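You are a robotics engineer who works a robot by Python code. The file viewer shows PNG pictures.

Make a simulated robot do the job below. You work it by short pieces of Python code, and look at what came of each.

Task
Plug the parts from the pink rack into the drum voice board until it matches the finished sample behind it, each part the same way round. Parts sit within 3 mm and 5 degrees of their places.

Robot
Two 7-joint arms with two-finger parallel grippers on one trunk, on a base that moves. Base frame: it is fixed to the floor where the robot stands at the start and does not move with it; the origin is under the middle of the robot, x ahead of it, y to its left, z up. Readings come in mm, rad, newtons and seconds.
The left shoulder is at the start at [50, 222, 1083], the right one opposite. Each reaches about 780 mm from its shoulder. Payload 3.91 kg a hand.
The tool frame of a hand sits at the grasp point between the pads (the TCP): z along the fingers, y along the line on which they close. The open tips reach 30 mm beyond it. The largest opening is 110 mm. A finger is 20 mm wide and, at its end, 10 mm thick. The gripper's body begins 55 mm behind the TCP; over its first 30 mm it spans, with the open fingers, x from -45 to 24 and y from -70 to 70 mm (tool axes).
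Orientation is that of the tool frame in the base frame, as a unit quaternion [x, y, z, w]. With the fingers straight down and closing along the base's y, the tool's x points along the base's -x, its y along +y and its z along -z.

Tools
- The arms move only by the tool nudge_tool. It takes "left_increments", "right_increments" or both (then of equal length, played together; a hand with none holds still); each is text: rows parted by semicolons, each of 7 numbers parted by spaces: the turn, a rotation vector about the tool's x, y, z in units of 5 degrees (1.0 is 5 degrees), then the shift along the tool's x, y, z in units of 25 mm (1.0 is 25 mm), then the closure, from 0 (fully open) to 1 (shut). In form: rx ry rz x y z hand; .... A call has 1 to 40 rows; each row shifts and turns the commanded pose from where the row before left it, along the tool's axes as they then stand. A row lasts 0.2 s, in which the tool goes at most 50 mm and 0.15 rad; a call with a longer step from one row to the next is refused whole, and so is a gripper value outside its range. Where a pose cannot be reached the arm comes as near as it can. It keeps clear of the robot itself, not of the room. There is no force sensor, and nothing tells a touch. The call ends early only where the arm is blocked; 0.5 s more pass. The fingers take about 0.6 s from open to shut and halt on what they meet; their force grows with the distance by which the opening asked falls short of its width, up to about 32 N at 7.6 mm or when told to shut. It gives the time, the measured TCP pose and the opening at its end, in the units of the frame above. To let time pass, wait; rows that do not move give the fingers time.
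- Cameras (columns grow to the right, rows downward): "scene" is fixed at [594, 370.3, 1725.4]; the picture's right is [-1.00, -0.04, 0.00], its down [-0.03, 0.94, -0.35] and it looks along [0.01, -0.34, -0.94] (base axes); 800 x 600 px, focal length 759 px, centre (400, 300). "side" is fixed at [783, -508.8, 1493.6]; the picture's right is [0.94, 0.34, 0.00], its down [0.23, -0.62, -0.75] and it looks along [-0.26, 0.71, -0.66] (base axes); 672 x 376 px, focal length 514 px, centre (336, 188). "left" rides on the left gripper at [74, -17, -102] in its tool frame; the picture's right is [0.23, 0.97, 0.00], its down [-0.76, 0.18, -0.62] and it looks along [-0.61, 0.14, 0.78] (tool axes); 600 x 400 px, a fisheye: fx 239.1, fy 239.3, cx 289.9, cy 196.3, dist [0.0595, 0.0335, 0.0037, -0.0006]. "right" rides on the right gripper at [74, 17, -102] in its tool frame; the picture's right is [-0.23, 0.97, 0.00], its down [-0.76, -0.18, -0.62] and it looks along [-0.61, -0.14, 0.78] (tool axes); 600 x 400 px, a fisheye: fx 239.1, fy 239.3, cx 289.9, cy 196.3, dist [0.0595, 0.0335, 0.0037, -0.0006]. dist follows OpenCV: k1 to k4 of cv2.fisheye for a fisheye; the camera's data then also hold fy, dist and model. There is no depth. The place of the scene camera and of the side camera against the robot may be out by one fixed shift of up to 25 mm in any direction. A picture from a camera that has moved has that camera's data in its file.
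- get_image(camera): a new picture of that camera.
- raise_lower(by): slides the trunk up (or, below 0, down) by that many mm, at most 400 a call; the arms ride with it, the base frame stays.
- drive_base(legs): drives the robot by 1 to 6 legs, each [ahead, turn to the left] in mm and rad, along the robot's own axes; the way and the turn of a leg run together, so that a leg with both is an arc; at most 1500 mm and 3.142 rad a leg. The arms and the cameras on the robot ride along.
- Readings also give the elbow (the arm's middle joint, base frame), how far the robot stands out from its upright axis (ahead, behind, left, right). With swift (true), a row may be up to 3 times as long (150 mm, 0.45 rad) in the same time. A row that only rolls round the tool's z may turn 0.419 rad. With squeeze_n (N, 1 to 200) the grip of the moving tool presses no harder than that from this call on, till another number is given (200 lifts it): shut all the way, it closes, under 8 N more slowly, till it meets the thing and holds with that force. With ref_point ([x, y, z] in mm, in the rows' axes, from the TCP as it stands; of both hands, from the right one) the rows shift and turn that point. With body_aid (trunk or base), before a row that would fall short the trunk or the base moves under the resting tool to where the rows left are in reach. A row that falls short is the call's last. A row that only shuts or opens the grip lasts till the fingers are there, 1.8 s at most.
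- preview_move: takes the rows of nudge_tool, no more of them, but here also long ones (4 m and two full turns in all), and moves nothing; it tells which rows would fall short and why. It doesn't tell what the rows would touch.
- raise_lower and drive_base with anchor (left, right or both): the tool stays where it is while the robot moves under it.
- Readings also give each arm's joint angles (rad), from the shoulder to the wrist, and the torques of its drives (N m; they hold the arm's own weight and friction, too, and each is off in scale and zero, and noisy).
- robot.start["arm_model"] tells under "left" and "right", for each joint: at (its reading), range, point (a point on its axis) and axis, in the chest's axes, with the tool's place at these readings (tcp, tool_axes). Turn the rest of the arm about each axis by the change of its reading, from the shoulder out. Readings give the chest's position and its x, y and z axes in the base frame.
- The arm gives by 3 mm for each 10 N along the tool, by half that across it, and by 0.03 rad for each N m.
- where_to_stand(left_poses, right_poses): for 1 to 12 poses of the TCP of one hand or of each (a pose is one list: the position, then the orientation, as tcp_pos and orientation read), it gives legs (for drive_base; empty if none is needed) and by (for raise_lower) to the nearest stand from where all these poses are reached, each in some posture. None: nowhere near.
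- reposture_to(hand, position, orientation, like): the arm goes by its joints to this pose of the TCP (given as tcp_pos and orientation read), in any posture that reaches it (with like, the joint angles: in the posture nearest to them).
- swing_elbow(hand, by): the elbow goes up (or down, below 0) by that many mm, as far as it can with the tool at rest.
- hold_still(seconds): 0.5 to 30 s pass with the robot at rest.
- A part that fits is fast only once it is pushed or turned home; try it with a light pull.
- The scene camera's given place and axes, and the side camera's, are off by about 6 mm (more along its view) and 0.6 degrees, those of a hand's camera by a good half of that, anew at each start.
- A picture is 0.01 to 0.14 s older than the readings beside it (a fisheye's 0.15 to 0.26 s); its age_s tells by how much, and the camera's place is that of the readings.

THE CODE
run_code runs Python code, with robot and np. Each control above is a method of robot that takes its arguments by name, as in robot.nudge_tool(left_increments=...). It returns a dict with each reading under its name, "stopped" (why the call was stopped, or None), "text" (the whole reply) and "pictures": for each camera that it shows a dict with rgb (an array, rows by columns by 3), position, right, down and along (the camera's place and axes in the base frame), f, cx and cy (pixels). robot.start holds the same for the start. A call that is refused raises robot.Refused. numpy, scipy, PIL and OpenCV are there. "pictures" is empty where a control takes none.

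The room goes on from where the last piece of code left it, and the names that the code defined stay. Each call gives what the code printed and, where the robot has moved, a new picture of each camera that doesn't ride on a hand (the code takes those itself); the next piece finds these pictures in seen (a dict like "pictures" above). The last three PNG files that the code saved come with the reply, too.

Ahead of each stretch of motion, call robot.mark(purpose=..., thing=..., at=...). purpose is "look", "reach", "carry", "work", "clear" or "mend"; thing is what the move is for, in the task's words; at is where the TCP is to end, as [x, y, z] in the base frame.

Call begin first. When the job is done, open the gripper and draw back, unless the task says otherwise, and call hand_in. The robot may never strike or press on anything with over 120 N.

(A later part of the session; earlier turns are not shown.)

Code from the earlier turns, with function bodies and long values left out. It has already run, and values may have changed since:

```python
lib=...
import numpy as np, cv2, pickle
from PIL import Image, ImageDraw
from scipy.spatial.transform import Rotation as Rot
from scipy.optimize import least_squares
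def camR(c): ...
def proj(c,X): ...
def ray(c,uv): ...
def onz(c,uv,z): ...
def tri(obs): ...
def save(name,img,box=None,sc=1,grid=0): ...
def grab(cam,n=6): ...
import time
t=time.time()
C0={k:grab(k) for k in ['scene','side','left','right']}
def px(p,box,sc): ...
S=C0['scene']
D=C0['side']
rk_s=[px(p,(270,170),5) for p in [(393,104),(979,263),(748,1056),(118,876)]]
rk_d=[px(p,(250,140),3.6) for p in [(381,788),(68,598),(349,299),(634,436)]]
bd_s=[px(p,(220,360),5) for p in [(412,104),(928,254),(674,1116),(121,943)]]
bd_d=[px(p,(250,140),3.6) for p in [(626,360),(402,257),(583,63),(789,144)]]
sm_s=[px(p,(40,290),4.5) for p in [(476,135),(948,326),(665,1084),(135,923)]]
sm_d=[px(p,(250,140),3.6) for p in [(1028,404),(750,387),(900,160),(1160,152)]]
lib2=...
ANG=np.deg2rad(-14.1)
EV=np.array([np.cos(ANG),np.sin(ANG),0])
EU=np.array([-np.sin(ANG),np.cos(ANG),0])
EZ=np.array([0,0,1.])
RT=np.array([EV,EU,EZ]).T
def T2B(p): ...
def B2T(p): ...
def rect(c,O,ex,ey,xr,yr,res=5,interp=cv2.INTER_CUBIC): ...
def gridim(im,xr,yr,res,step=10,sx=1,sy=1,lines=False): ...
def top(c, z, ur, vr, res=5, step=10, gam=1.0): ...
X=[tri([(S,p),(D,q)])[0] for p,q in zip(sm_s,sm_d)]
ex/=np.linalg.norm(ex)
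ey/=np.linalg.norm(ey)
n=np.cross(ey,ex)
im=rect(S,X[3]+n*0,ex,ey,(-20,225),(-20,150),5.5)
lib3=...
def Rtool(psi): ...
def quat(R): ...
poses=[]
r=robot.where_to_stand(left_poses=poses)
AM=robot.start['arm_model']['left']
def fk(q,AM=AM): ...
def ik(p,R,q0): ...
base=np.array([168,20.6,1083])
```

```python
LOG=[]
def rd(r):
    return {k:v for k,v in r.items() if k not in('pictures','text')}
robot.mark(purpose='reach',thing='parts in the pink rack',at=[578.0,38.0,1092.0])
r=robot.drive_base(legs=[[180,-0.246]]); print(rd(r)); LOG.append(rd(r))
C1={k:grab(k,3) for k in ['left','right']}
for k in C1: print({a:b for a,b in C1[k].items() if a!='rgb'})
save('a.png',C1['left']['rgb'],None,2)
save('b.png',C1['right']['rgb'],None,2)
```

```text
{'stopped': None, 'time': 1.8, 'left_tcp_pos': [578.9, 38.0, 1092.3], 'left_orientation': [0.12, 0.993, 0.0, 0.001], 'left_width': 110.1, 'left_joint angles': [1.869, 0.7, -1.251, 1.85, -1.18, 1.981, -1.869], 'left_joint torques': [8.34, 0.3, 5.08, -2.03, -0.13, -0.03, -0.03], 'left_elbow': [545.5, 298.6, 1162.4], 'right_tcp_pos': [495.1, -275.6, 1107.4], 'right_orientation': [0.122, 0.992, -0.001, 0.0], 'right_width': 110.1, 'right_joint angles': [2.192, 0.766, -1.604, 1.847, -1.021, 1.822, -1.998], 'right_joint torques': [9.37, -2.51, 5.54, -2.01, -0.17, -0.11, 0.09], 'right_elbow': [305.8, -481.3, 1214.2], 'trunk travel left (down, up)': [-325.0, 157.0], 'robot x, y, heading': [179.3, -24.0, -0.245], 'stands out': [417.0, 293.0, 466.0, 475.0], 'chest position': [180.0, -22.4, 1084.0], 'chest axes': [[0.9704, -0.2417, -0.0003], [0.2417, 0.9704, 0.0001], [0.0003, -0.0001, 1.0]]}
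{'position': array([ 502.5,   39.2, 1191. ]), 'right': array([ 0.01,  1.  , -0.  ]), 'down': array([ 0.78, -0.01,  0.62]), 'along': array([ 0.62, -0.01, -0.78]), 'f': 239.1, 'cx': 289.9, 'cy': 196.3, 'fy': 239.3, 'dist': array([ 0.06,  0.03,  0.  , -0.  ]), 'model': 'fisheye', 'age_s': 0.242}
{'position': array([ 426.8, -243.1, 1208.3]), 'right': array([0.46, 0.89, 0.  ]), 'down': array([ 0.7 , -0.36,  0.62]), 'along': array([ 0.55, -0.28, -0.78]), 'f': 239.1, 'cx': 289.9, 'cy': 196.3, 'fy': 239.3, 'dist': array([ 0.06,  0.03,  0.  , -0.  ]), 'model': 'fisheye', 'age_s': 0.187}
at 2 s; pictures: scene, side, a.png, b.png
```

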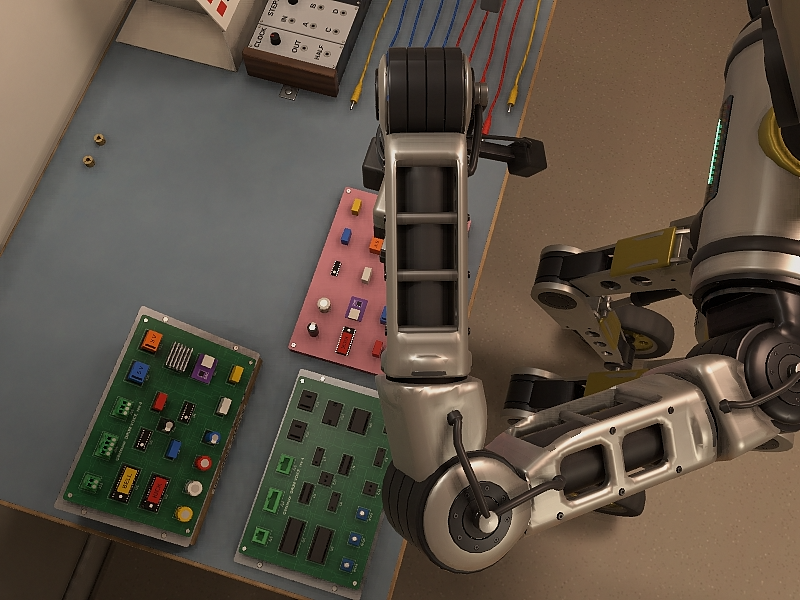

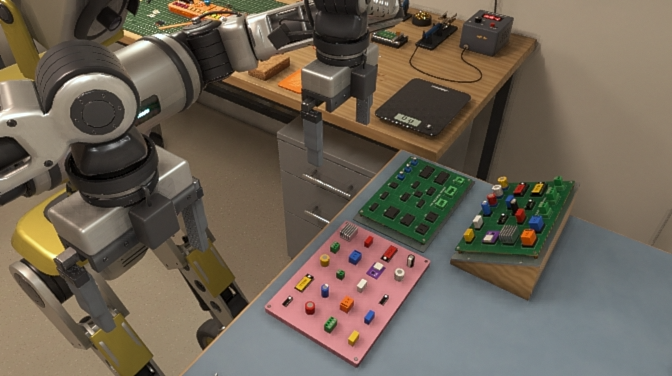

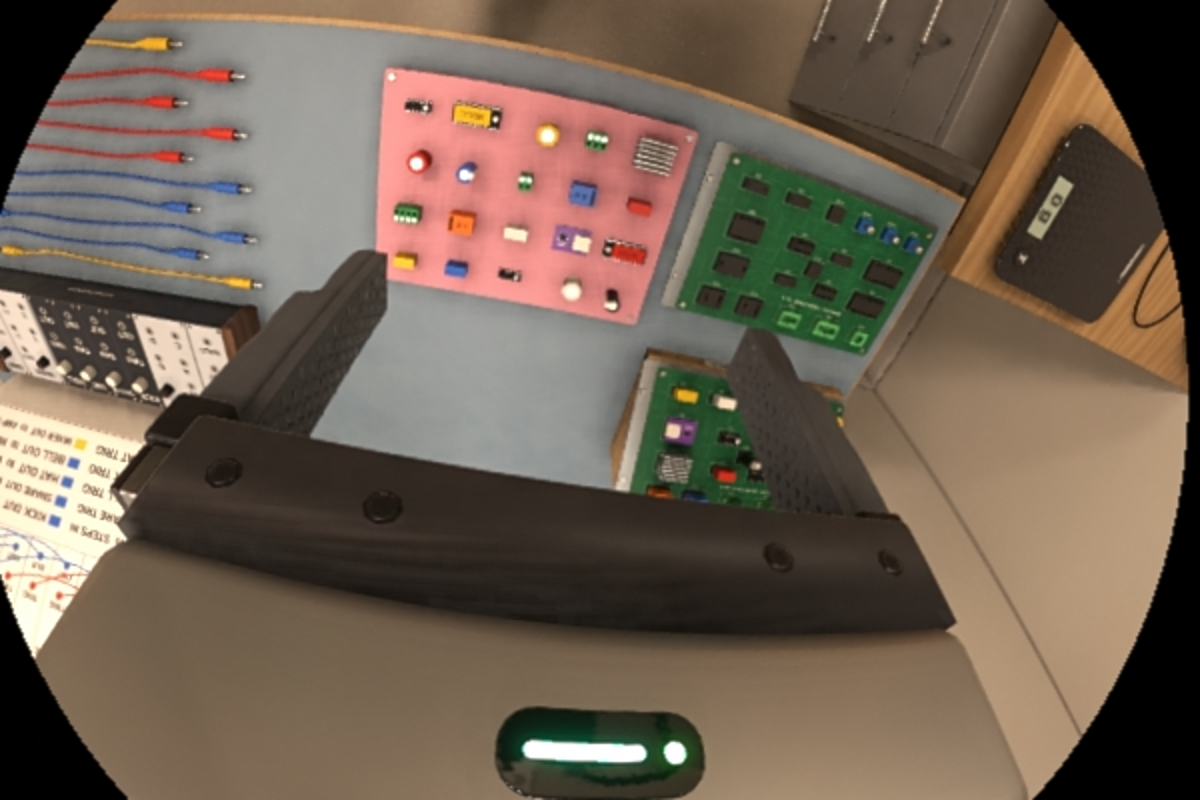

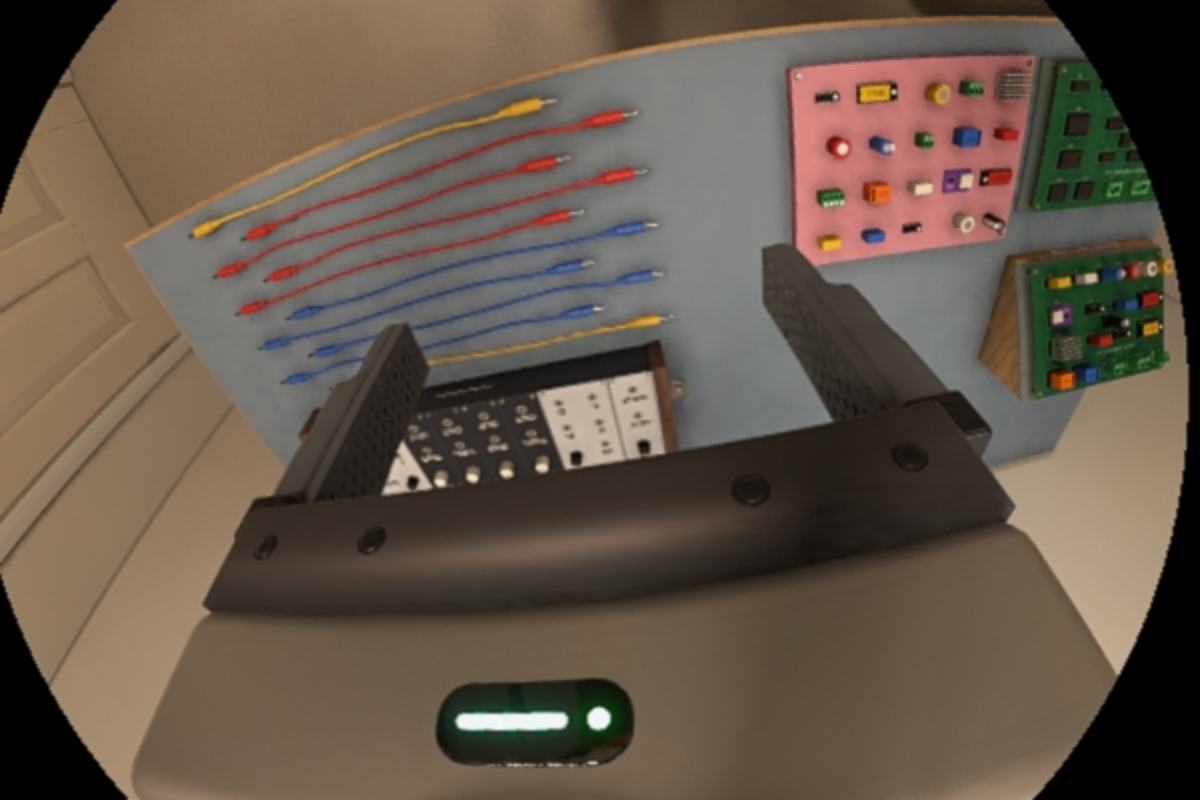

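```python
np.set_printoptions(suppress=True,precision=4,linewidth=170)
for rr,C in [(robot.start,C0),(LOG[0],C1)]:
    for h in ['left','right']:
        R=Rot.from_quat(rr[h+'_orientation']).as_matrix(); p=np.array(rr[h+'_tcp_pos'])
        print(h,R.T@(C[h]['position']-p), Rot.from_matrix(R.T@camR(C[h])).as_rotvec())
print(B2T(LOG[0]['left_tcp_pos']))
Rc=np.array(LOG[0]['chest axes']).T
print(np.array(LOG[0]['chest position'])+Rc@fk(LOG[0]['left_joint angles'])[0])
pickle.dump(C1,open('C1.pkl','wb'))
top(C1['left'],813,(30,290),(500,700),5).save('a.png')
top(C1['left'],819,(295,540),(510,680),5.5,gam=0.7).save('b.png')
```

```text
left [ 75.4011 -17.9989 -99.5152] [-0.5672 -0.4489  1.2876]
right [  72.9003   17.2    -100.0544] [-0.4798 -0.6052  1.7226]
left [ 74.2904 -17.0103 -98.8518] [-0.5657 -0.4501  1.2905]
right [  74.1149   14.7818 -100.9477] [-0.4795 -0.5998  1.7245]
[ 552.2015  177.8839 1092.3   ]
[ 578.8414   38.4501 1092.4247]
at 2 s; pictures: a.png, b.png
```

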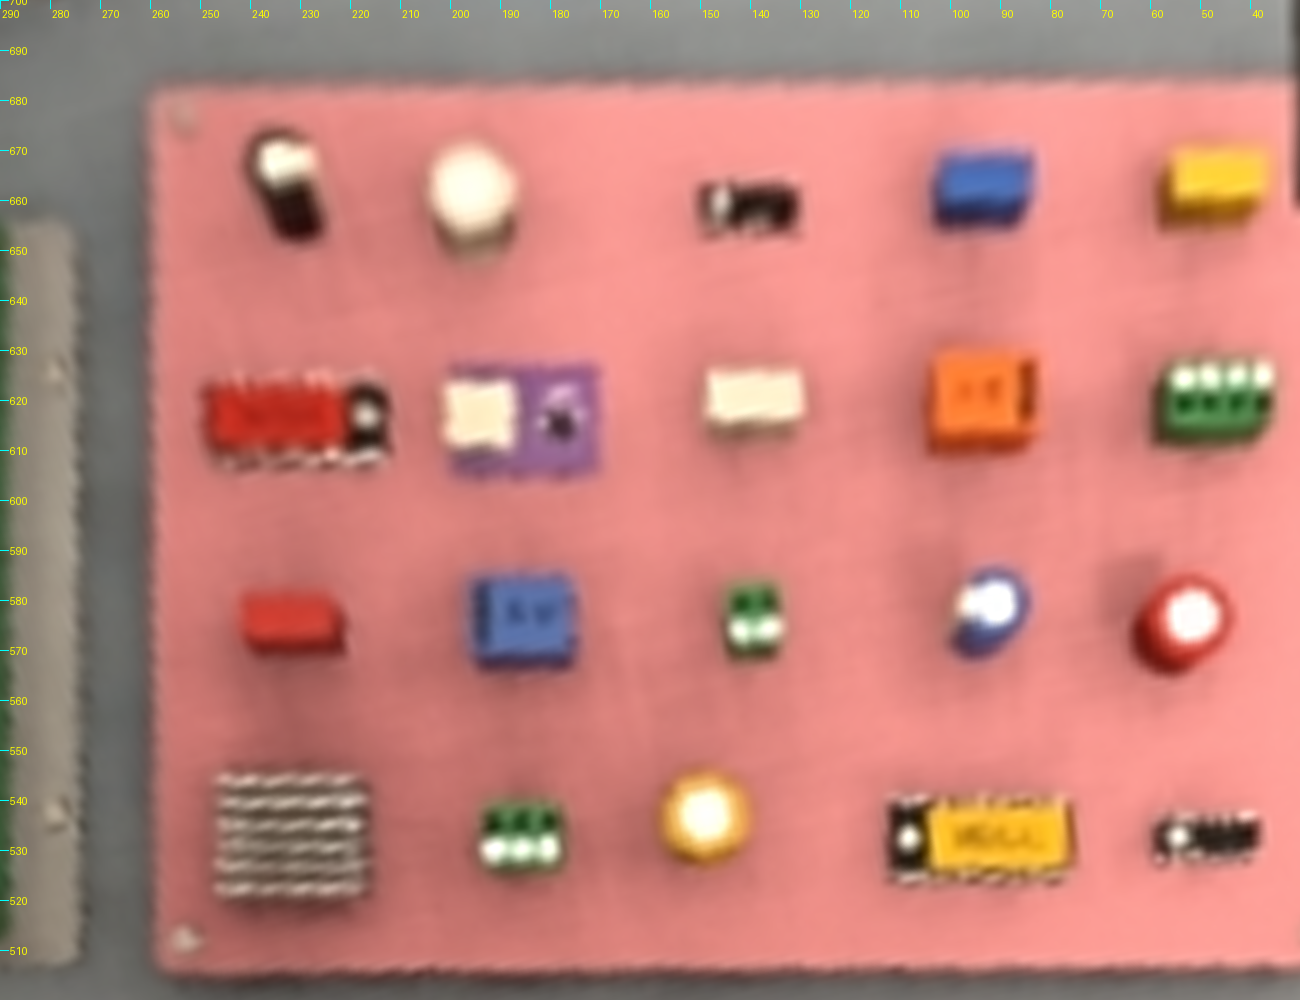

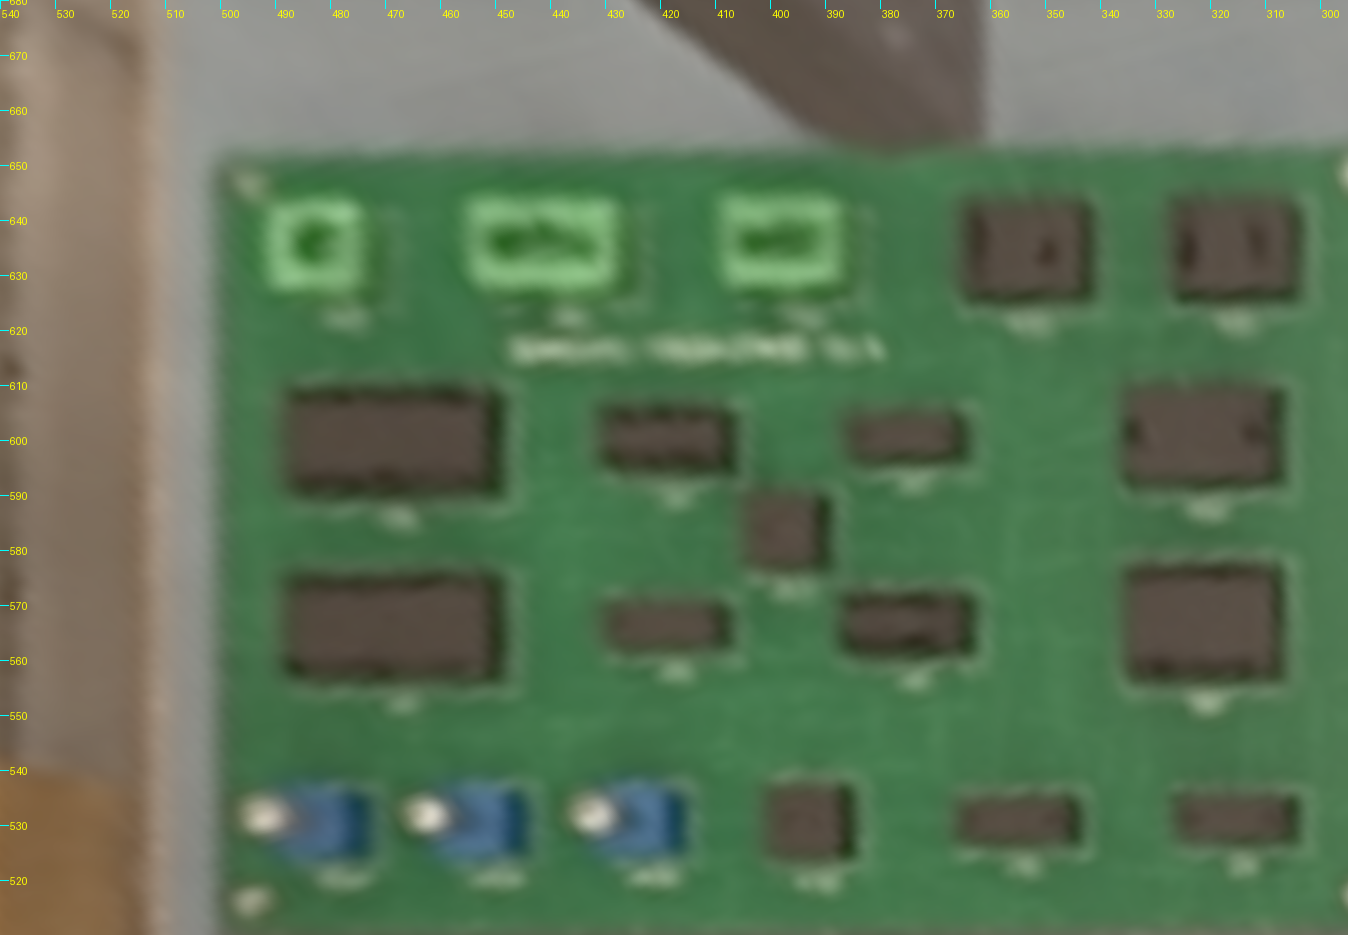

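```python
lib4=r'''
class St: pass
def rows_from(path,p,R):
    # path: list of (p_base, R, width)
    rows=[]
    for q,Rq,w in path:
        sh=R.T@(np.asarray(q)-p)/25; rv=Rot.from_matrix(R.T@Rq).as_rotvec()/np.deg2rad(5)
        rows.append(' '.join('%.5f'%x for x in list(rv)+list(sh)+[min(1,max(0,1-w/110))]))
        p=np.asarray(q,float); R=Rq
    return '; '.join(rows)
def ease(n,a=0.3):
    # progress 0..1 in n rows, trapezoid speed
    t=(np.arange(n)+0.5)/n; v=np.minimum(1,np.minimum(t,1-t)/a); s=np.cumsum(v); return s/s[-1]
def slerp(R0,R1,s):
    return R0@Rot.from_rotvec(Rot.from_matrix(R0.T@R1).as_rotvec()*s).as_matrix()
def line(p0,R0,p1,R1,w,step=35,n=None):
    d=np.linalg.norm(p1-p0); a=np.linalg.norm(Rot.from_matrix(R0.T@R1).as_rotvec())
    if n is None: n=max(2,int(np.ceil(max(d/step,a/0.14)/0.7)))
    return [(p0+(p1-p0)*s,slerp(R0,R1,s),w) for s in ease(n)]
'''
open('lib4.py','w').write(lib4); exec(lib4)
st=St(); st.p=np.array([578.9,38.2,1092.0]); st.R=Rtool(180.1); st.w=110
SH=[]
def run(path,**kw):
    rows=rows_from(path,st.p,st.R)
    r=robot.nudge_tool(left_increments=rows,**kw)
    st.p,st.R,st.w=np.array(path[-1][0],float),path[-1][1],path[-1][2]
    st.r=rd(r); st.r['cmd_p']=st.p.copy(); st.r['cmd_R']=st.R.copy(); LOG.append(st.r)
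    Rm=Rot.from_quat(r['left_orientation']).as_matrix()
    print('t',r['time'],'stop',r['stopped'],'cmd',B2T(st.p).round(1),'read-cmd',B2T(np.array(r['left_tcp_pos'])-st.p).round(1),'rot',np.rad2deg(B2T(Rot.from_matrix(Rm@st.R.T).as_rotvec())).round(2),'w',r['left_width'],'q7',r['left_joint angles'][6],'chest z',r['chest position'][2])
    if r['stopped']: print(r['text'])
    return r
def shot(tag,n=3):
    c=grab('left',n); c['tag']=tag; c['rd']=st.r; c['i']=len(SH); SH.append(c)
    c['rgb']=c['rgb'].astype(np.float32)
    pickle.dump(c,open('sh%03d.pkl'%c['i'],'wb')); return c
st.r=dict(LOG[0]); st.r['cmd_p']=st.p.copy(); st.r['cmd_R']=st.R.copy()
c=shot('start')
tgt=T2B([573.5,185.5,885])
robot.mark(purpose='reach',thing='blue relay',at=[float(x) for x in T2B([573.5,185.5,846])])
p1=T2B([566,183,975])
path=line(st.p,st.R,p1,Rtool(-90),70)
print(len(path)); print(robot.preview_move(left_increments=rows_from(path,st.p,st.R))['text'])
r=run(path); c=shot('way1'); save('a.png',c['rgb'],None,2)
print(st.r)
```

```text
17
every row is in reach
t 5.4 stop None cmd [566. 183. 975.] read-cmd [-0.7 -1.1  1.1] rot [ 0.07  0.09 -0.12] w 69.9 q7 -0.382 chest z 1085.7
{'stopped': None, 'time': 5.4, 'left_tcp_pos': [592.6, 38.7, 976.1], 'left_orientation': [-0.614, 0.789, 0.001, 0.0], 'left_width': 69.9, 'left_joint angles': [1.934, 0.789, -1.723, 2.0, -1.297, 1.566, -0.382], 'left_joint torques': [7.77, -0.01, 5.31, -1.51, -0.18, -0.03, -0.01], 'left_elbow': [534.6, 323.6, 1162.4], 'right_tcp_pos': [495.4, -275.7, 1107.5], 'right_orientation': [0.122, 0.992, -0.001, 0.0], 'right_width': 110.1, 'right_joint angles': [2.19, 0.768, -1.606, 1.852, -1.023, 1.819, -1.997], 'right_joint torques': [9.51, -2.13, 5.53, -1.67, -0.17, -0.1, 0.11], 'right_elbow': [308.4, -481.7, 1218.1], "left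 joints allow a turn about the tool's z of": [2.618, -3.491], 'trunk travel left (down, up)': [-325.0, 157.0], 'robot x, y, heading': [175.8, -21.3, -0.246], 'stands out': [441.0, 293.0, 482.0, 475.0], 'chest position': [181.1, -22.8, 1085.7], 'chest axes': [[0.9703, -0.242, 0.0], [0.242, 0.9703, 0.0], [0.0, 0.0, 1.0]], 'cmd_p': array([593.5291,  39.6005, 975.    ]), 'cmd_R': array([[-0.2436, -0.9699,  0.    ],
       [-0.9699,  0.2436,  0.    ],
       [ 0.    ,  0.    , -1.    ]])}
at 5 s; pictures: scene, side, a.png
```

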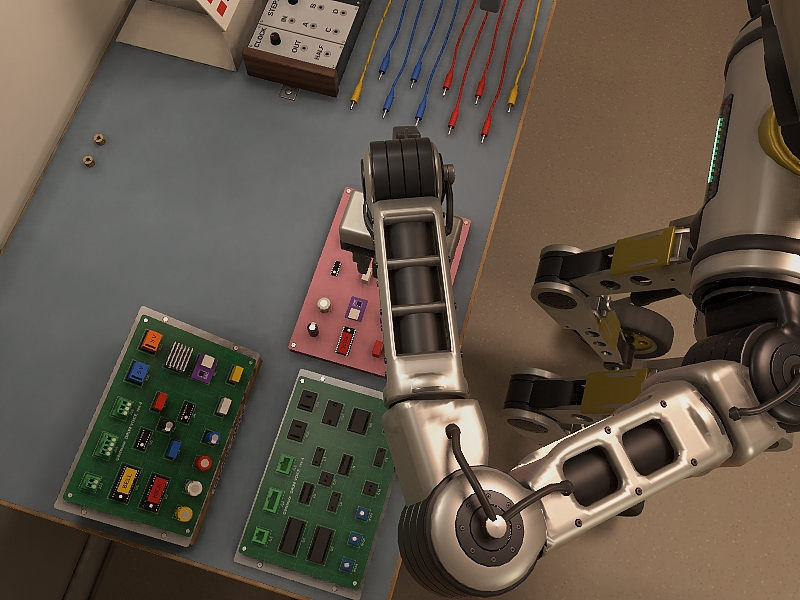

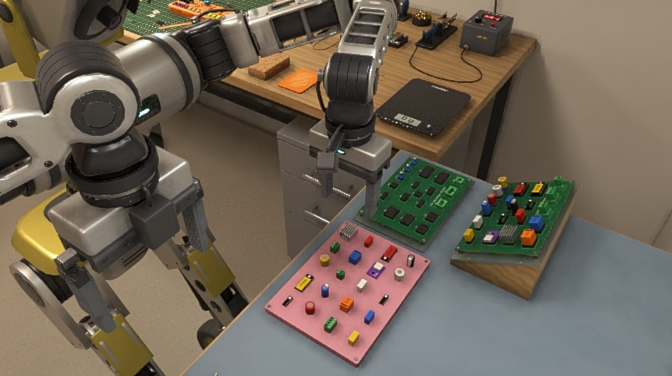

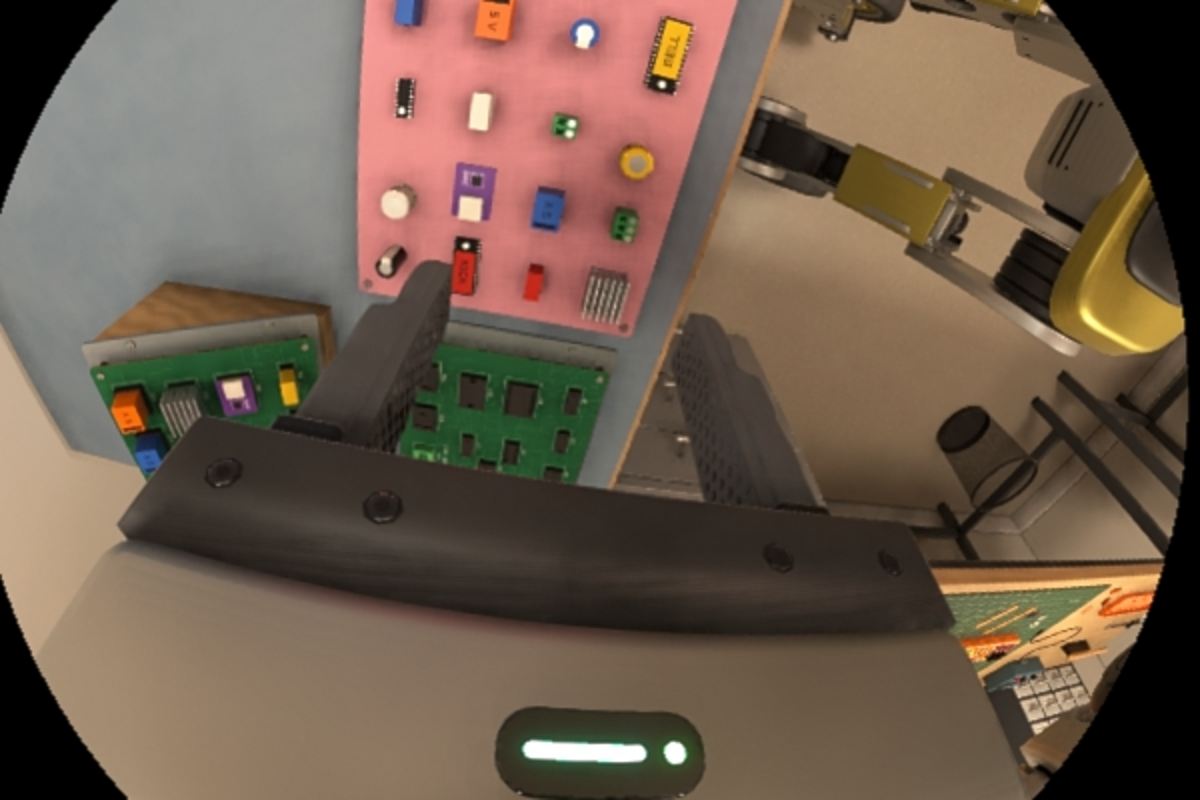

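```python
def zoom(c,pts,r=12,sc=10,name='z.png',cols=6,marks=None,gam=1.0):
    tiles=[]
    for i,p in enumerate(pts):
        x0,y0=int(round(p[0]))-r,int(round(p[1]))-r
        im=Image.fromarray((255*(np.clip(c['rgb'],0,255)/255)**gam).astype(np.uint8)).crop((x0,y0,x0+2*r+1,y0+2*r+1)).resize(((2*r+1)*sc,)*2,Image.BICUBIC)
        d=ImageDraw.Draw(im); X=(p[0]-x0+.5)*sc; Y=(p[1]-y0+.5)*sc
        d.line([X-6,Y,X+6,Y],fill=(0,255,255)); d.line([X,Y-6,X,Y+6],fill=(0,255,255)); d.text((2,2),'%d: %d,%d'%(i,x0,y0),fill=(255,255,0)); tiles.append(im)
    W=tiles[0].width; n=len(tiles); I=Image.new('RGB',(W*min(cols,n),W*((n+cols-1)//cols)))
    for i,t in enumerate(tiles): I.paste(t,((i%cols)*W,(i//cols)*W))
    I.save(name)
h=lambda x,y:np.array([x/2-.5,y/2-.5])
for a,b in [((367,284),(633,316)),((624,328),(690,138)),((662,85),(496,119)),((466,246),(610,247)),((600,380),(736,160))]:
    X,e=tri([(SH[1],h(*a)),(SH[0],h(*b))]); print(B2T(X),e)
R=Rot.from_quat(st.r['left_orientation']).as_matrix(); p=np.array(st.r['left_tcp_pos'])
print(R.T@(SH[1]['position']-p), st.R.T@(SH[1]['position']-st.p),Rot.from_matrix(st.R.T@camR(SH[1])).as_rotvec())
top(SH[1],813,(70,270),(500,690),6).save('a.png')
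```

```text
[684.1241 259.8827 802.351 ] [array([ 3.6, -1.5]), array([0.3, 2.7])]
[514.7008 258.2799 801.5513] [array([ 1.8, -1.2]), array([0.9, 1.6])]
[535.3693 108.3135 796.887 ] [array([ 1.4, -1.5]), array([1.1, 0.8])]
[622.0262 221.79   802.4989] [array([ 3.2, -1.8]), array([0.9, 2.4])]
[520.3683 298.1968 808.4498] [array([ 2.2, -1.4]), array([0.9, 2.1])]
[ 73.7511 -16.0873 -99.4162] [  75.0067  -15.4079 -100.4   ] [-0.5692 -0.452   1.2889]
at 5 s; pictures: a.png
```

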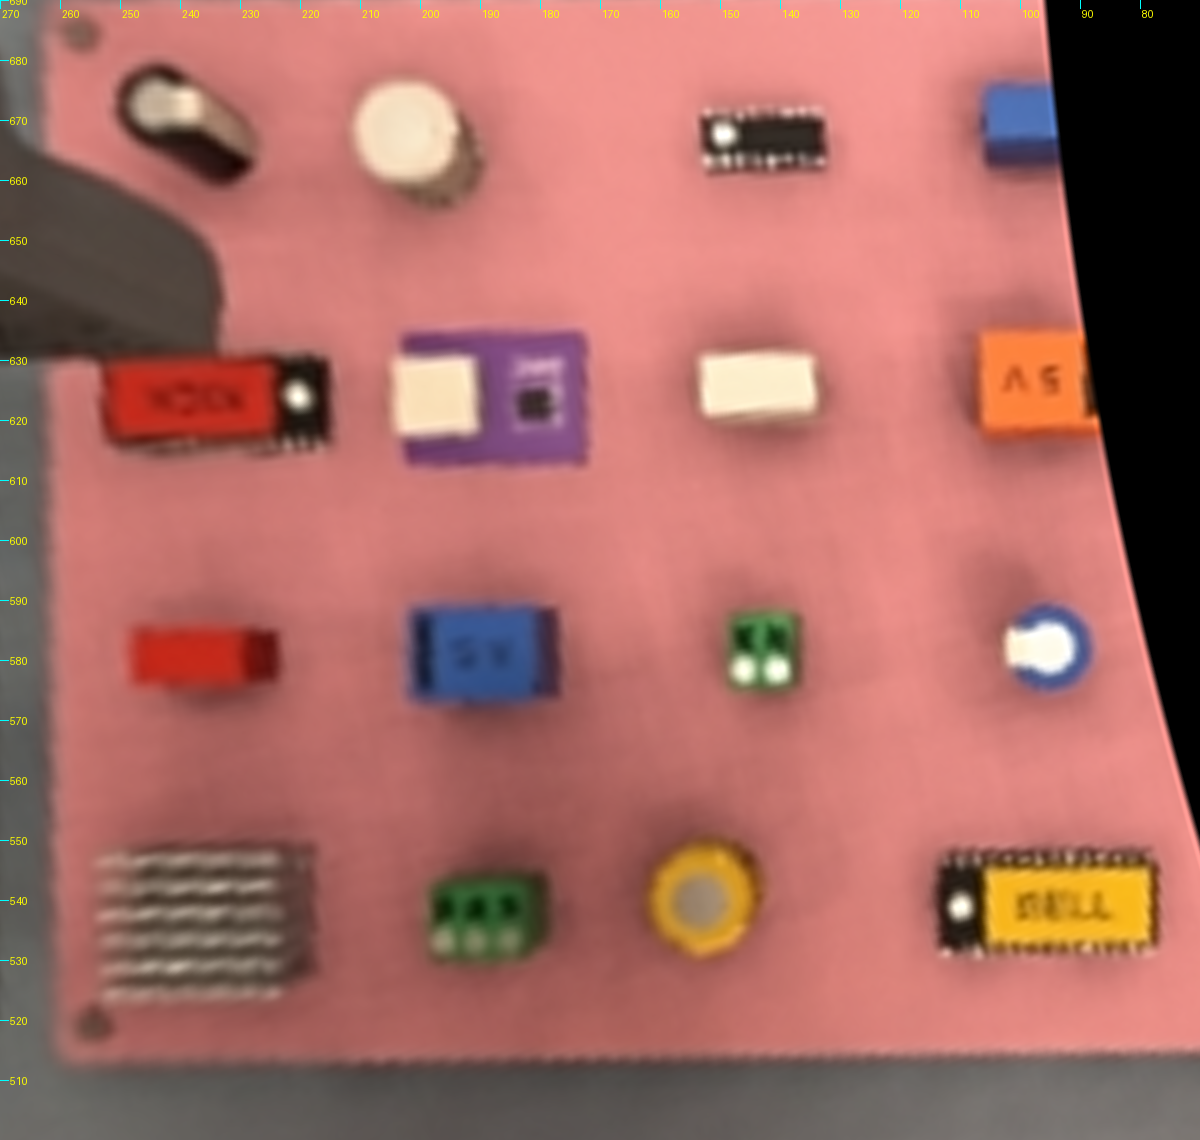

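```python
r=run(line(st.p,st.R,T2B([577,187,880]),Rtool(-90),30)); c=shot('hover_brelay'); save('a.png',c['rgb'],None,2)
R=Rot.from_quat(st.r['left_orientation']).as_matrix(); p=np.array(st.r['left_tcp_pos'])
print(R.T@(c['position']-p), st.R.T@(c['position']-st.p),Rot.from_matrix(st.R.T@camR(c)).as_rotvec())
save('b.png',c['rgb'],(150,0,450,240),4.5)
```

```text
t 6.8 stop None cmd [577. 187. 880.] read-cmd [-0.3 -1.8 -0.9] rot [ 0.07  0.09 -0.12] w 30.2 q7 -0.386 chest z 1085.7
[  73.0931  -16.6413 -100.5163] [ 75.0886 -16.312  -99.5   ] [-0.5709 -0.4535  1.2883]
at 7 s; pictures: scene, side, a.png, b.png
```

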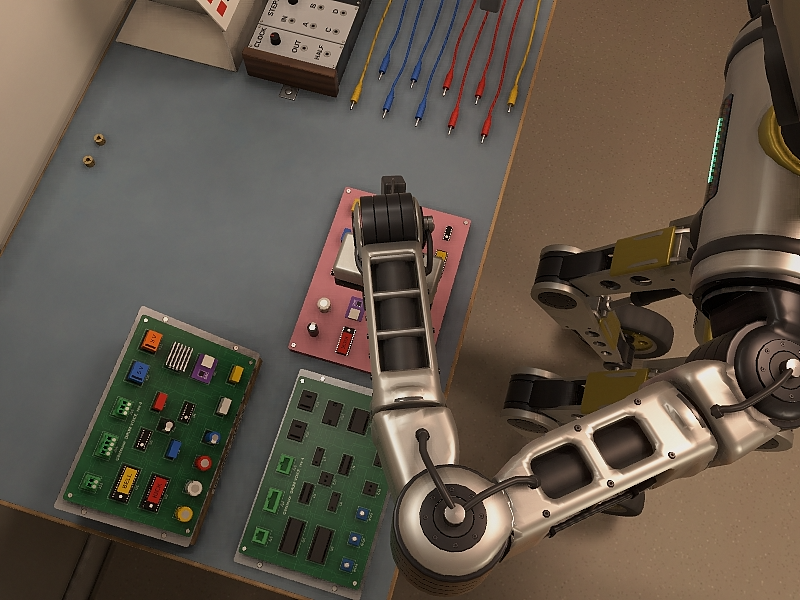

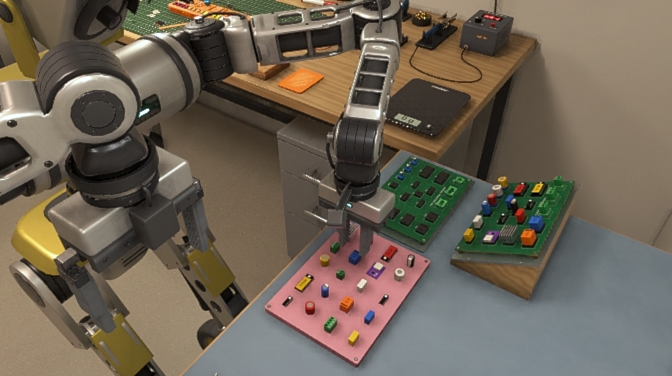

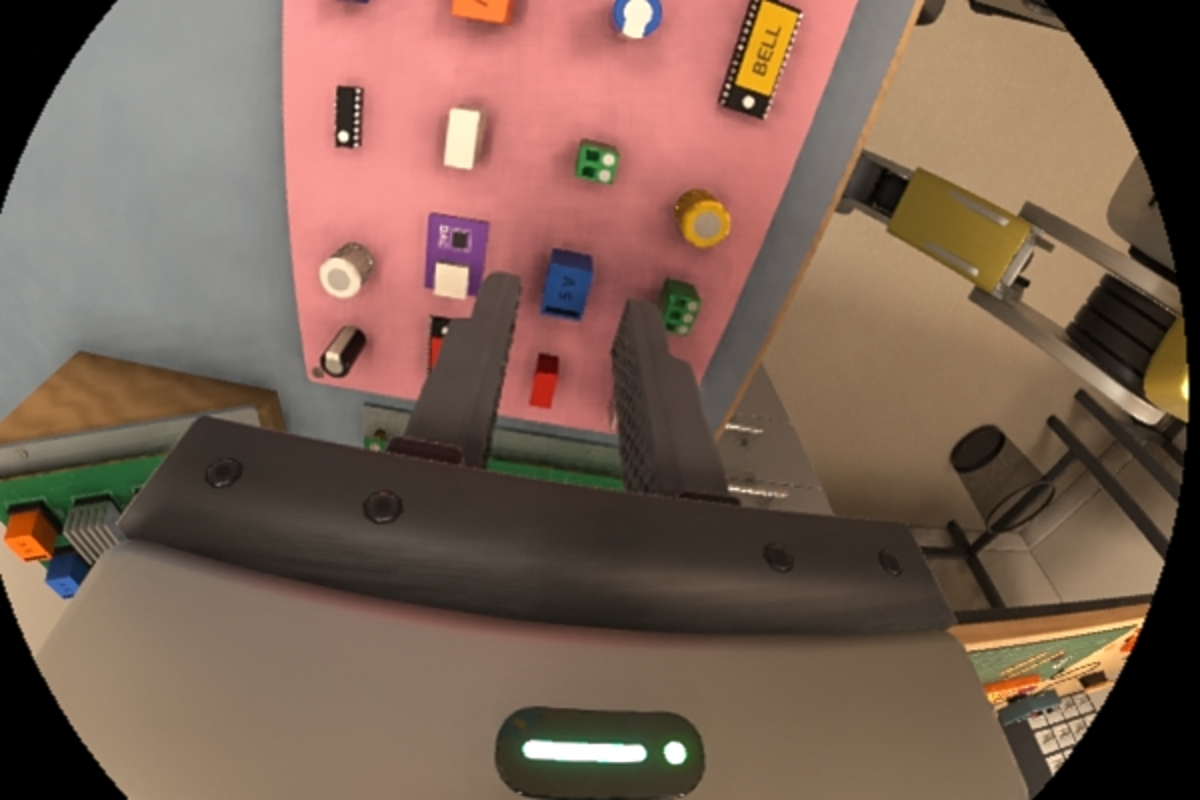

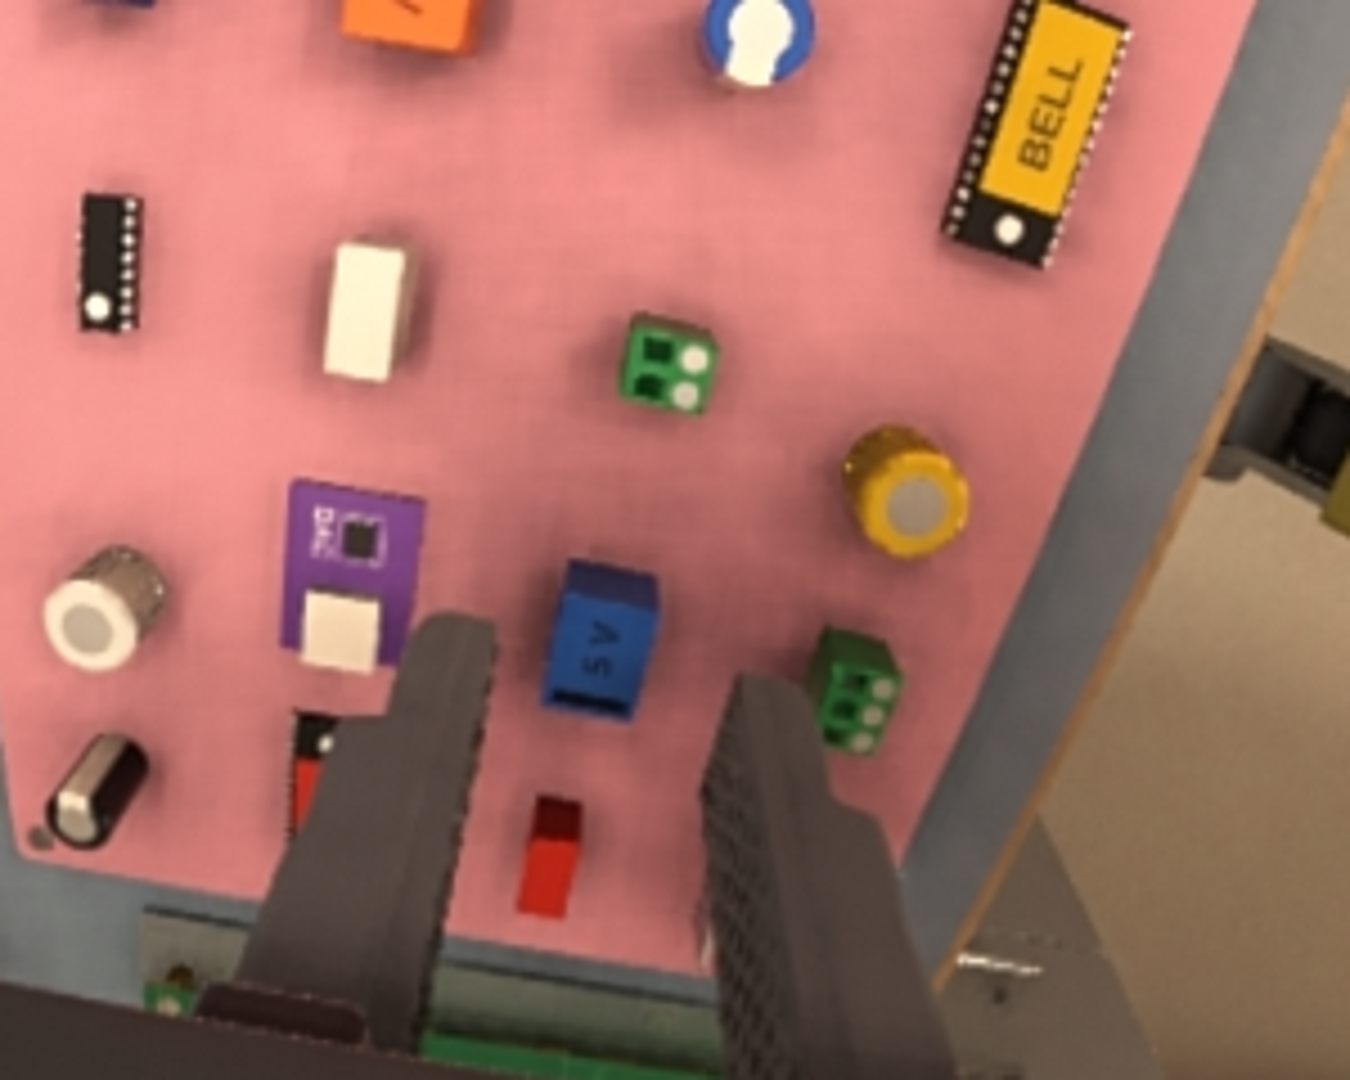

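```python
lib5=r'''
# everything in the table frame (v,u,z)
def camT(c):
    d=dict(c); d['position']=B2T(c['position']); R=RT.T@camR(c); d['right'],d['down'],d['along']=R[:,0],R[:,1],R[:,2]; return d
def with_pose(c,p,R):
    d=dict(c); d['position']=np.asarray(p,float); d['right'],d['down'],d['along']=R[:,0],R[:,1],R[:,2]; return d
def rv2R(v): return Rot.from_rotvec(v).as_matrix()
def R2rv(R): return Rot.from_matrix(R).as_rotvec()
def sample(c,X,img=None):
    uv=proj(c,X.reshape(-1,3)).astype(np.float32)
    from scipy.ndimage import map_coordinates
    im=c['rgb'] if img is None else img
    if 'spl' not in c or img is not None:
        from scipy.ndimage import spline_filter
        spl=[spline_filter(np.asarray(im[...,k],float),3) for k in range(3)]
        if img is None: c['spl']=spl
    else: spl=c['spl']
    out=np.stack([map_coordinates(s,[uv[:,1],uv[:,0]],order=3,prefilter=False,mode='nearest') for s in spl],-1)
    return out.reshape(X.shape[:-1]+(3,))
def patch(c,X,hv,hu,res=0.25):
    a=np.arange(-int(hv/res),int(hv/res)+1)*res; b=np.arange(-int(hu/res),int(hu/res)+1)*res
    A,B=np.meshgrid(-a,-b,indexing='ij')   # rows: +v on top, columns: +u on the left
    return sample(c,np.asarray(X,float)+np.stack([A,B,0*A],-1))
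def peak(Sc):
    i,j=np.unravel_index(np.argmax(Sc),Sc.shape)
    if i in(0,Sc.shape[0]-1) or j in(0,Sc.shape[1]-1): return None
    di=0.5*(Sc[i-1,j]-Sc[i+1,j])/(Sc[i-1,j]-2*Sc[i,j]+Sc[i+1,j]); dj=0.5*(Sc[i,j-1]-Sc[i,j+1])/(Sc[i,j-1]-2*Sc[i,j]+Sc[i,j+1])
    return i+di-(Sc.shape[0]-1)/2,j+dj-(Sc.shape[1]-1)/2,Sc[i,j]
def blob(c,X,r,sign,search=2.0,res=0.2,ch=(0,0.3,0.7)):
    from scipy.signal import fftconvolve
    R=r+1.3; n=int(R/res); g=np.arange(-n,n+1)*res; D=np.hypot(*np.meshgrid(g,g))
    ins=np.clip((r-D)/0.6+.5,0,1); ring=np.clip((R-D)/0.4,0,1)-ins; K=ins/ins.sum()-ring/ring.sum()
    Pt=patch(c,X,n*res+search+1e-6,n*res+search+1e-6,res)@np.array(ch)
    pk=peak(fftconvolve(Pt,K*sign,'valid'))
    if pk is None: return None
    return proj(c,np.asarray(X)+[-pk[0]*res,-pk[1]*res,0])[0],pk[2]
def topT(c,z,ur,vr,res=5,step=10,gam=1.0,lines=False):
    xr=(-ur[1],-ur[0]); yr=(-vr[1],-vr[0])
    im=rect(c,[0,0,z],np.array([0,-1.,0]),np.array([-1.,0,0]),xr,yr,res)
    return gridim(255*(np.clip(im,0,255)/255)**gam,xr,yr,res,step,-1,-1,lines)
'''
open('lib5.py','w').write(lib5); exec(lib5)
# nominal mount from readings
MR=rv2R([-0.5682,-0.4511,1.2888]); MP=np.array([74.1,-16.9,-99.6])
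def toolprior(c,rr,h='left'):
    Rr=RT.T@Rot.from_quat(rr[h+'_orientation']).as_matrix(); Rc=RT.T@camR(c)@MR.T
    R=Rr@rv2R(0.5*R2rv(Rr.T@Rc))
    p=0.5*(B2T(rr[h+'_tcp_pos'])+B2T(c['position'])-R@MP)
    return p,R
V={}
V['scene']=camT(C0['scene']); V['side']=camT(C0['side']); V['r0']=camT(C0['right']); V['r1']=camT(C1['right'])
V['l_']=camT(C0['left']); V['l_']['prior']=toolprior(C0['left'],robot.start)
for i in range(3):
    V[i]=camT(SH[i]); V[i]['prior']=toolprior(SH[i],SH[i]['rd']); print(V[i]['prior'][0])
ob=[]
def add(view,d,f):
    for k,p in d.items(): ob.append((view,k,f(p),0.7))
h2=lambda p:h(*p)
add(2,{'bell':(748,102),'chipA':(343,136),'dac':(460,240),'t2a':(608,160),'t2b':(604,175),'ky':(707,225),'kw':(339,278),'rs3':(318,372),'kick':(445,330)},h2)
add(1,{'bell':(662,85),'chipA':(401,112),'dac':(476,181),'kick':(466,246),'rs3':(367,284),'rs2':(624,328),'ky':(637,163),'t2a':(571,121),'t2b':(569,133),'bs1':(600,380)},h2)
add(0,{'bell':(496,119),'kick':(610,247),'rs3':(633,316),'rs2':(690,138),'rs1':(391,77),'ky':(548,134),'bs1':(736,160),'bs0':(683,304),'bs2':(927,237),'bs3':(862,350),'dac':(563,238)},h2)
add('r1',{'rs1':(799,76),'rs2':(1030,63),'bell':(892,92),'ky':(938,95),'kw':(966,224)},h2)
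add('r0',{'rs1':(696,289),'rs0':(673,418),'rs2':(903,301)},h2)
add('l_',{'rs1':(278,265),'rs2':(500,353),'bs1':(537,370)},h2)
for i in range(4):
    ob+= [('scene','rs%d'%i,rk_s[i],.4),('side','rs%d'%i,rk_d[i],.4),('scene','bs%d'%i,bd_s[i],.4),('side','bs%d'%i,bd_d[i],.4)]
add('scene',{'bell':(830,513),'chipA':(322,510),'dac':(445,668),'kick':(394,801),'ky':(777,634),'kw':(268,665),'t2a':(655,557),'t2b':(648,574)},lambda p:px(p,(270,170),5))
add('side',{'bell':(214,492),'chipA':(491,561),'kick':(487,426),'ky':(269,424),'kw':(538,473)},lambda p:px(p,(250,140),3.6))
G={'mount':np.zeros(6),'L':{},'d':{k:np.zeros(6) for k in V}}
def campose(k,d,mount):
    c=V[k]
    if 'prior' in c:
        p,R=c['prior']; R=rv2R(d[3:]/1000)@R; p=p+d[:3]
        return with_pose(c,p+R@(MP+mount[:3]),R@rv2R(mount[3:]/1000)@MR)
    return with_pose(c,c['position']+d[:3],rv2R(d[3:]/1000)@camR(c))
def BA(ob,extra=None,verbose=True):
    names=sorted({o[1] for o in ob}); ks=[k for k in V if any(o[0]==k for o in ob)]
    for n in names:
        if n not in G['L']: G['L'][n]=tri([(campose(o[0],G['d'][o[0]],G['mount']),o[2]) for o in ob if o[1]==n])[0]
    x0=np.r_[G['mount'],np.concatenate([G['d'][k] for k in ks]),np.concatenate([G['L'][n] for n in names])]
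    idx={k:([names.index(o[1]) for o in ob if o[0]==k],np.array([o[2] for o in ob if o[0]==k]),np.array([o[3] for o in ob if o[0]==k])) for k in ks}
    def f(x):
        m=x[:6]; L=x[6+6*len(ks):].reshape(-1,3); out=[]; pr=[m/np.array([3.5,3.5,3.5,6,6,6])]
        for i,k in enumerate(ks):
            d=x[6+6*i:12+6*i]; c=campose(k,d,m); ii,uv,sg=idx[k]
            e=(proj(c,L[ii])-uv)/sg[:,None]; nn=np.linalg.norm(e,axis=1,keepdims=True)
            out.append((e/(1+(nn/2)**2)**.25).ravel())
            if 'prior' in V[k]: pr.append(d/np.array([.55,.55,.55,1.3,1.3,1.3]))
            elif k in('scene','side'): pr.append(d/np.array([20,20,20,12,12,12]))
            else: pr.append(d/np.array([4,4,4,6,6,6]))
        if extra: pr.append(extra(dict(zip(names,L)),m))
        return np.concatenate(out+pr)
    s=least_squares(f,x0,method='lm'); x=s.x
    cov=np.linalg.inv(s.jac.T@s.jac); sd=np.sqrt(np.diag(cov))
    G['mount']=x[:6]
    for i,k in enumerate(ks): G['d'][k]=x[6+6*i:12+6*i]
    L=x[6+6*len(ks):].reshape(-1,3)
    for n,l in zip(names,L): G['L'][n]=l
    print('mount',x[:6].round(2),'sd',sd[:6].round(2),'cost',s.cost*2,len(s.fun)-len(x))
    for k in ks:
        c=campose(k,G['d'][k],G['mount']); ii,uv,sg=idx[k]; e=np.linalg.norm(proj(c,L[ii])-uv,axis=1)
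        print(k,G['d'][k].round(1),'n',len(e),'med %.2f'%np.median(e),[(names[i],round(q,1)) for i,q,s_ in zip(ii,e,sg) if q>3*s_])
    if verbose:
        for n,l,s_ in zip(names,L,sd[6+6*len(ks):].reshape(-1,3)): print(n,l.round(2),s_.round(1),sum(o[1]==n for o in ob))
def cam(k): return campose(k,G['d'][k],G['mount'])
BA(ob)
```

```text
[ 552.0529  177.7812 1091.8769]
[564.9101 182.0679 976.0035]
[576.5265 185.7098 879.5936]
mount [-3.9   3.44  2.72 -4.04 -1.14  2.46] sd [1.32 1.35 2.65 3.75 3.93 3.31] cost 44.63366118196359 92
scene [ -3.3 -13.   -2.3  -7.3   9.7   5.8] n 16 med 0.14 []
side [  0.4 -11.7  -3.7   1.3   2.1   0.7] n 13 med 0.20 []
r0 [ 3.7  0.4  2.2 -0.1 -6.5 -1.8] n 3 med 0.44 []
r1 [ 3.7 -0.5  1.6 -0.7 -4.6 -0. ] n 5 med 0.51 []
l_ [ 0.   0.1  0.   0.2 -0.1 -0. ] n 3 med 0.43 []
0 [-0.  -0.1  0.1 -0.1  0.  -0.1] n 11 med 0.44 []
1 [-0.  -0.1 -0.1 -0.2  0.2 -0.7] n 10 med 0.51 []
2 [-0.1  0.1 -0.1  0.1 -0.1  0.8] n 9 med 0.43 []
bell [535.65 114.14 817.02] [0.9 0.8 3.2] 6
bs0 [654.21 298.76 814.52] [1.1 1.2 3.3] 3
bs1 [522.12 298.35 814.77] [0.9 1.1 3.2] 5
bs2 [522.02 502.2  814.19] [1.4 2.  3.7] 3
bs3 [653.66 502.76 813.28] [1.5 2.1 3.7] 3
chipA [661.34 151.51 817.49] [1.1 1.  3.3] 4
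dac [618.   182.82 815.64] [0.9 0.9 3.4] 4
kick [619.56 221.13 816.35] [0.9 1.  3.2] 5
kw [658.65 199.02 828.25] [1.1 1.  3.1] 4
ky [538.48 154.29 827.57] [0.9 0.8 3.2] 6
rs0 [680.53  31.84 813.95] [1.3 1.2 3.3] 3
rs1 [517.04  32.09 814.53] [1.  1.  3.3] 6
rs2 [516.26 257.71 814.01] [0.9 0.9 3.1] 7
rs3 [679.93 258.23 812.55] [1.1 1.1 3.2] 5
t2a [574.65 142.39 826.4 ] [0.9 0.9 3.5] 3
t2b [574.7  147.42 826.49] [0.9 0.9 3.5] 3
at 7 s; pictures: none, as the robot has not moved
```

```python
def camtool(c,mount=None):
    m=G['mount'] if mount is None else mount
    return with_pose(c,MP+m[:3],rv2R(m[3:]/1000)@MR)
def fingerviews(lst,name,x=10,res=9):
    tiles=[]
    for c in lst:
        w=c['rd']['left_width']; ct=camtool(c)
        for sg in(-1,1):
            im=rect(ct,[x,sg*w/2,0],np.array([0,sg,0.]),np.array([0,0,1.]),(-6,20),(-20,45),res)
            tiles.append(gridim(255*(np.clip(im,0,255)/255)**0.6,(-6,20),(-20,45),res,5))
    I=Image.new('RGB',(tiles[0].width*len(tiles),tiles[0].height))
    for i,t in enumerate(tiles): I.paste(t,(i*t.width,0))
    I.save(name)
fingerviews(SH[:3],'a.png')
tiles=[]
for c in SH[:3]:
    w=c['rd']['left_width']; ct=camtool(c)
    for sg in(-1,1):
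        im=rect(ct,[0,sg*w/2,0],np.array([1.,0,0.]),np.array([0,0,1.]),(-15,15),(-20,45),8)
        tiles.append(gridim(255*(np.clip(im,0,255)/255)**0.6,(-15,15),(-20,45),8,5))
I=Image.new('RGB',(tiles[0].width*len(tiles),tiles[0].height))
for i,t in enumerate(tiles): I.paste(t,(i*t.width,0))
I.save('b.png')
I=Image.new('RGB',(1500,1200))
for i,(c,b) in enumerate([(SH[0],(155,115)),(SH[1],(185,120)),(SH[2],(220,125)),(SH[0],(355,155)),(SH[1],(328,148)),(SH[2],(298,140))]):
    im=Image.fromarray((255*(np.clip(c['rgb'],0,255)/255)**0.6).astype(np.uint8)).crop((b[0],b[1],b[0]+50,b[1]+60)).resize((500,600),Image.BICUBIC); I.paste(im,(i%3*500,i//3*600))
I.save('c.png')
```

```text
at 7 s; pictures: a.png, b.png, c.png
```

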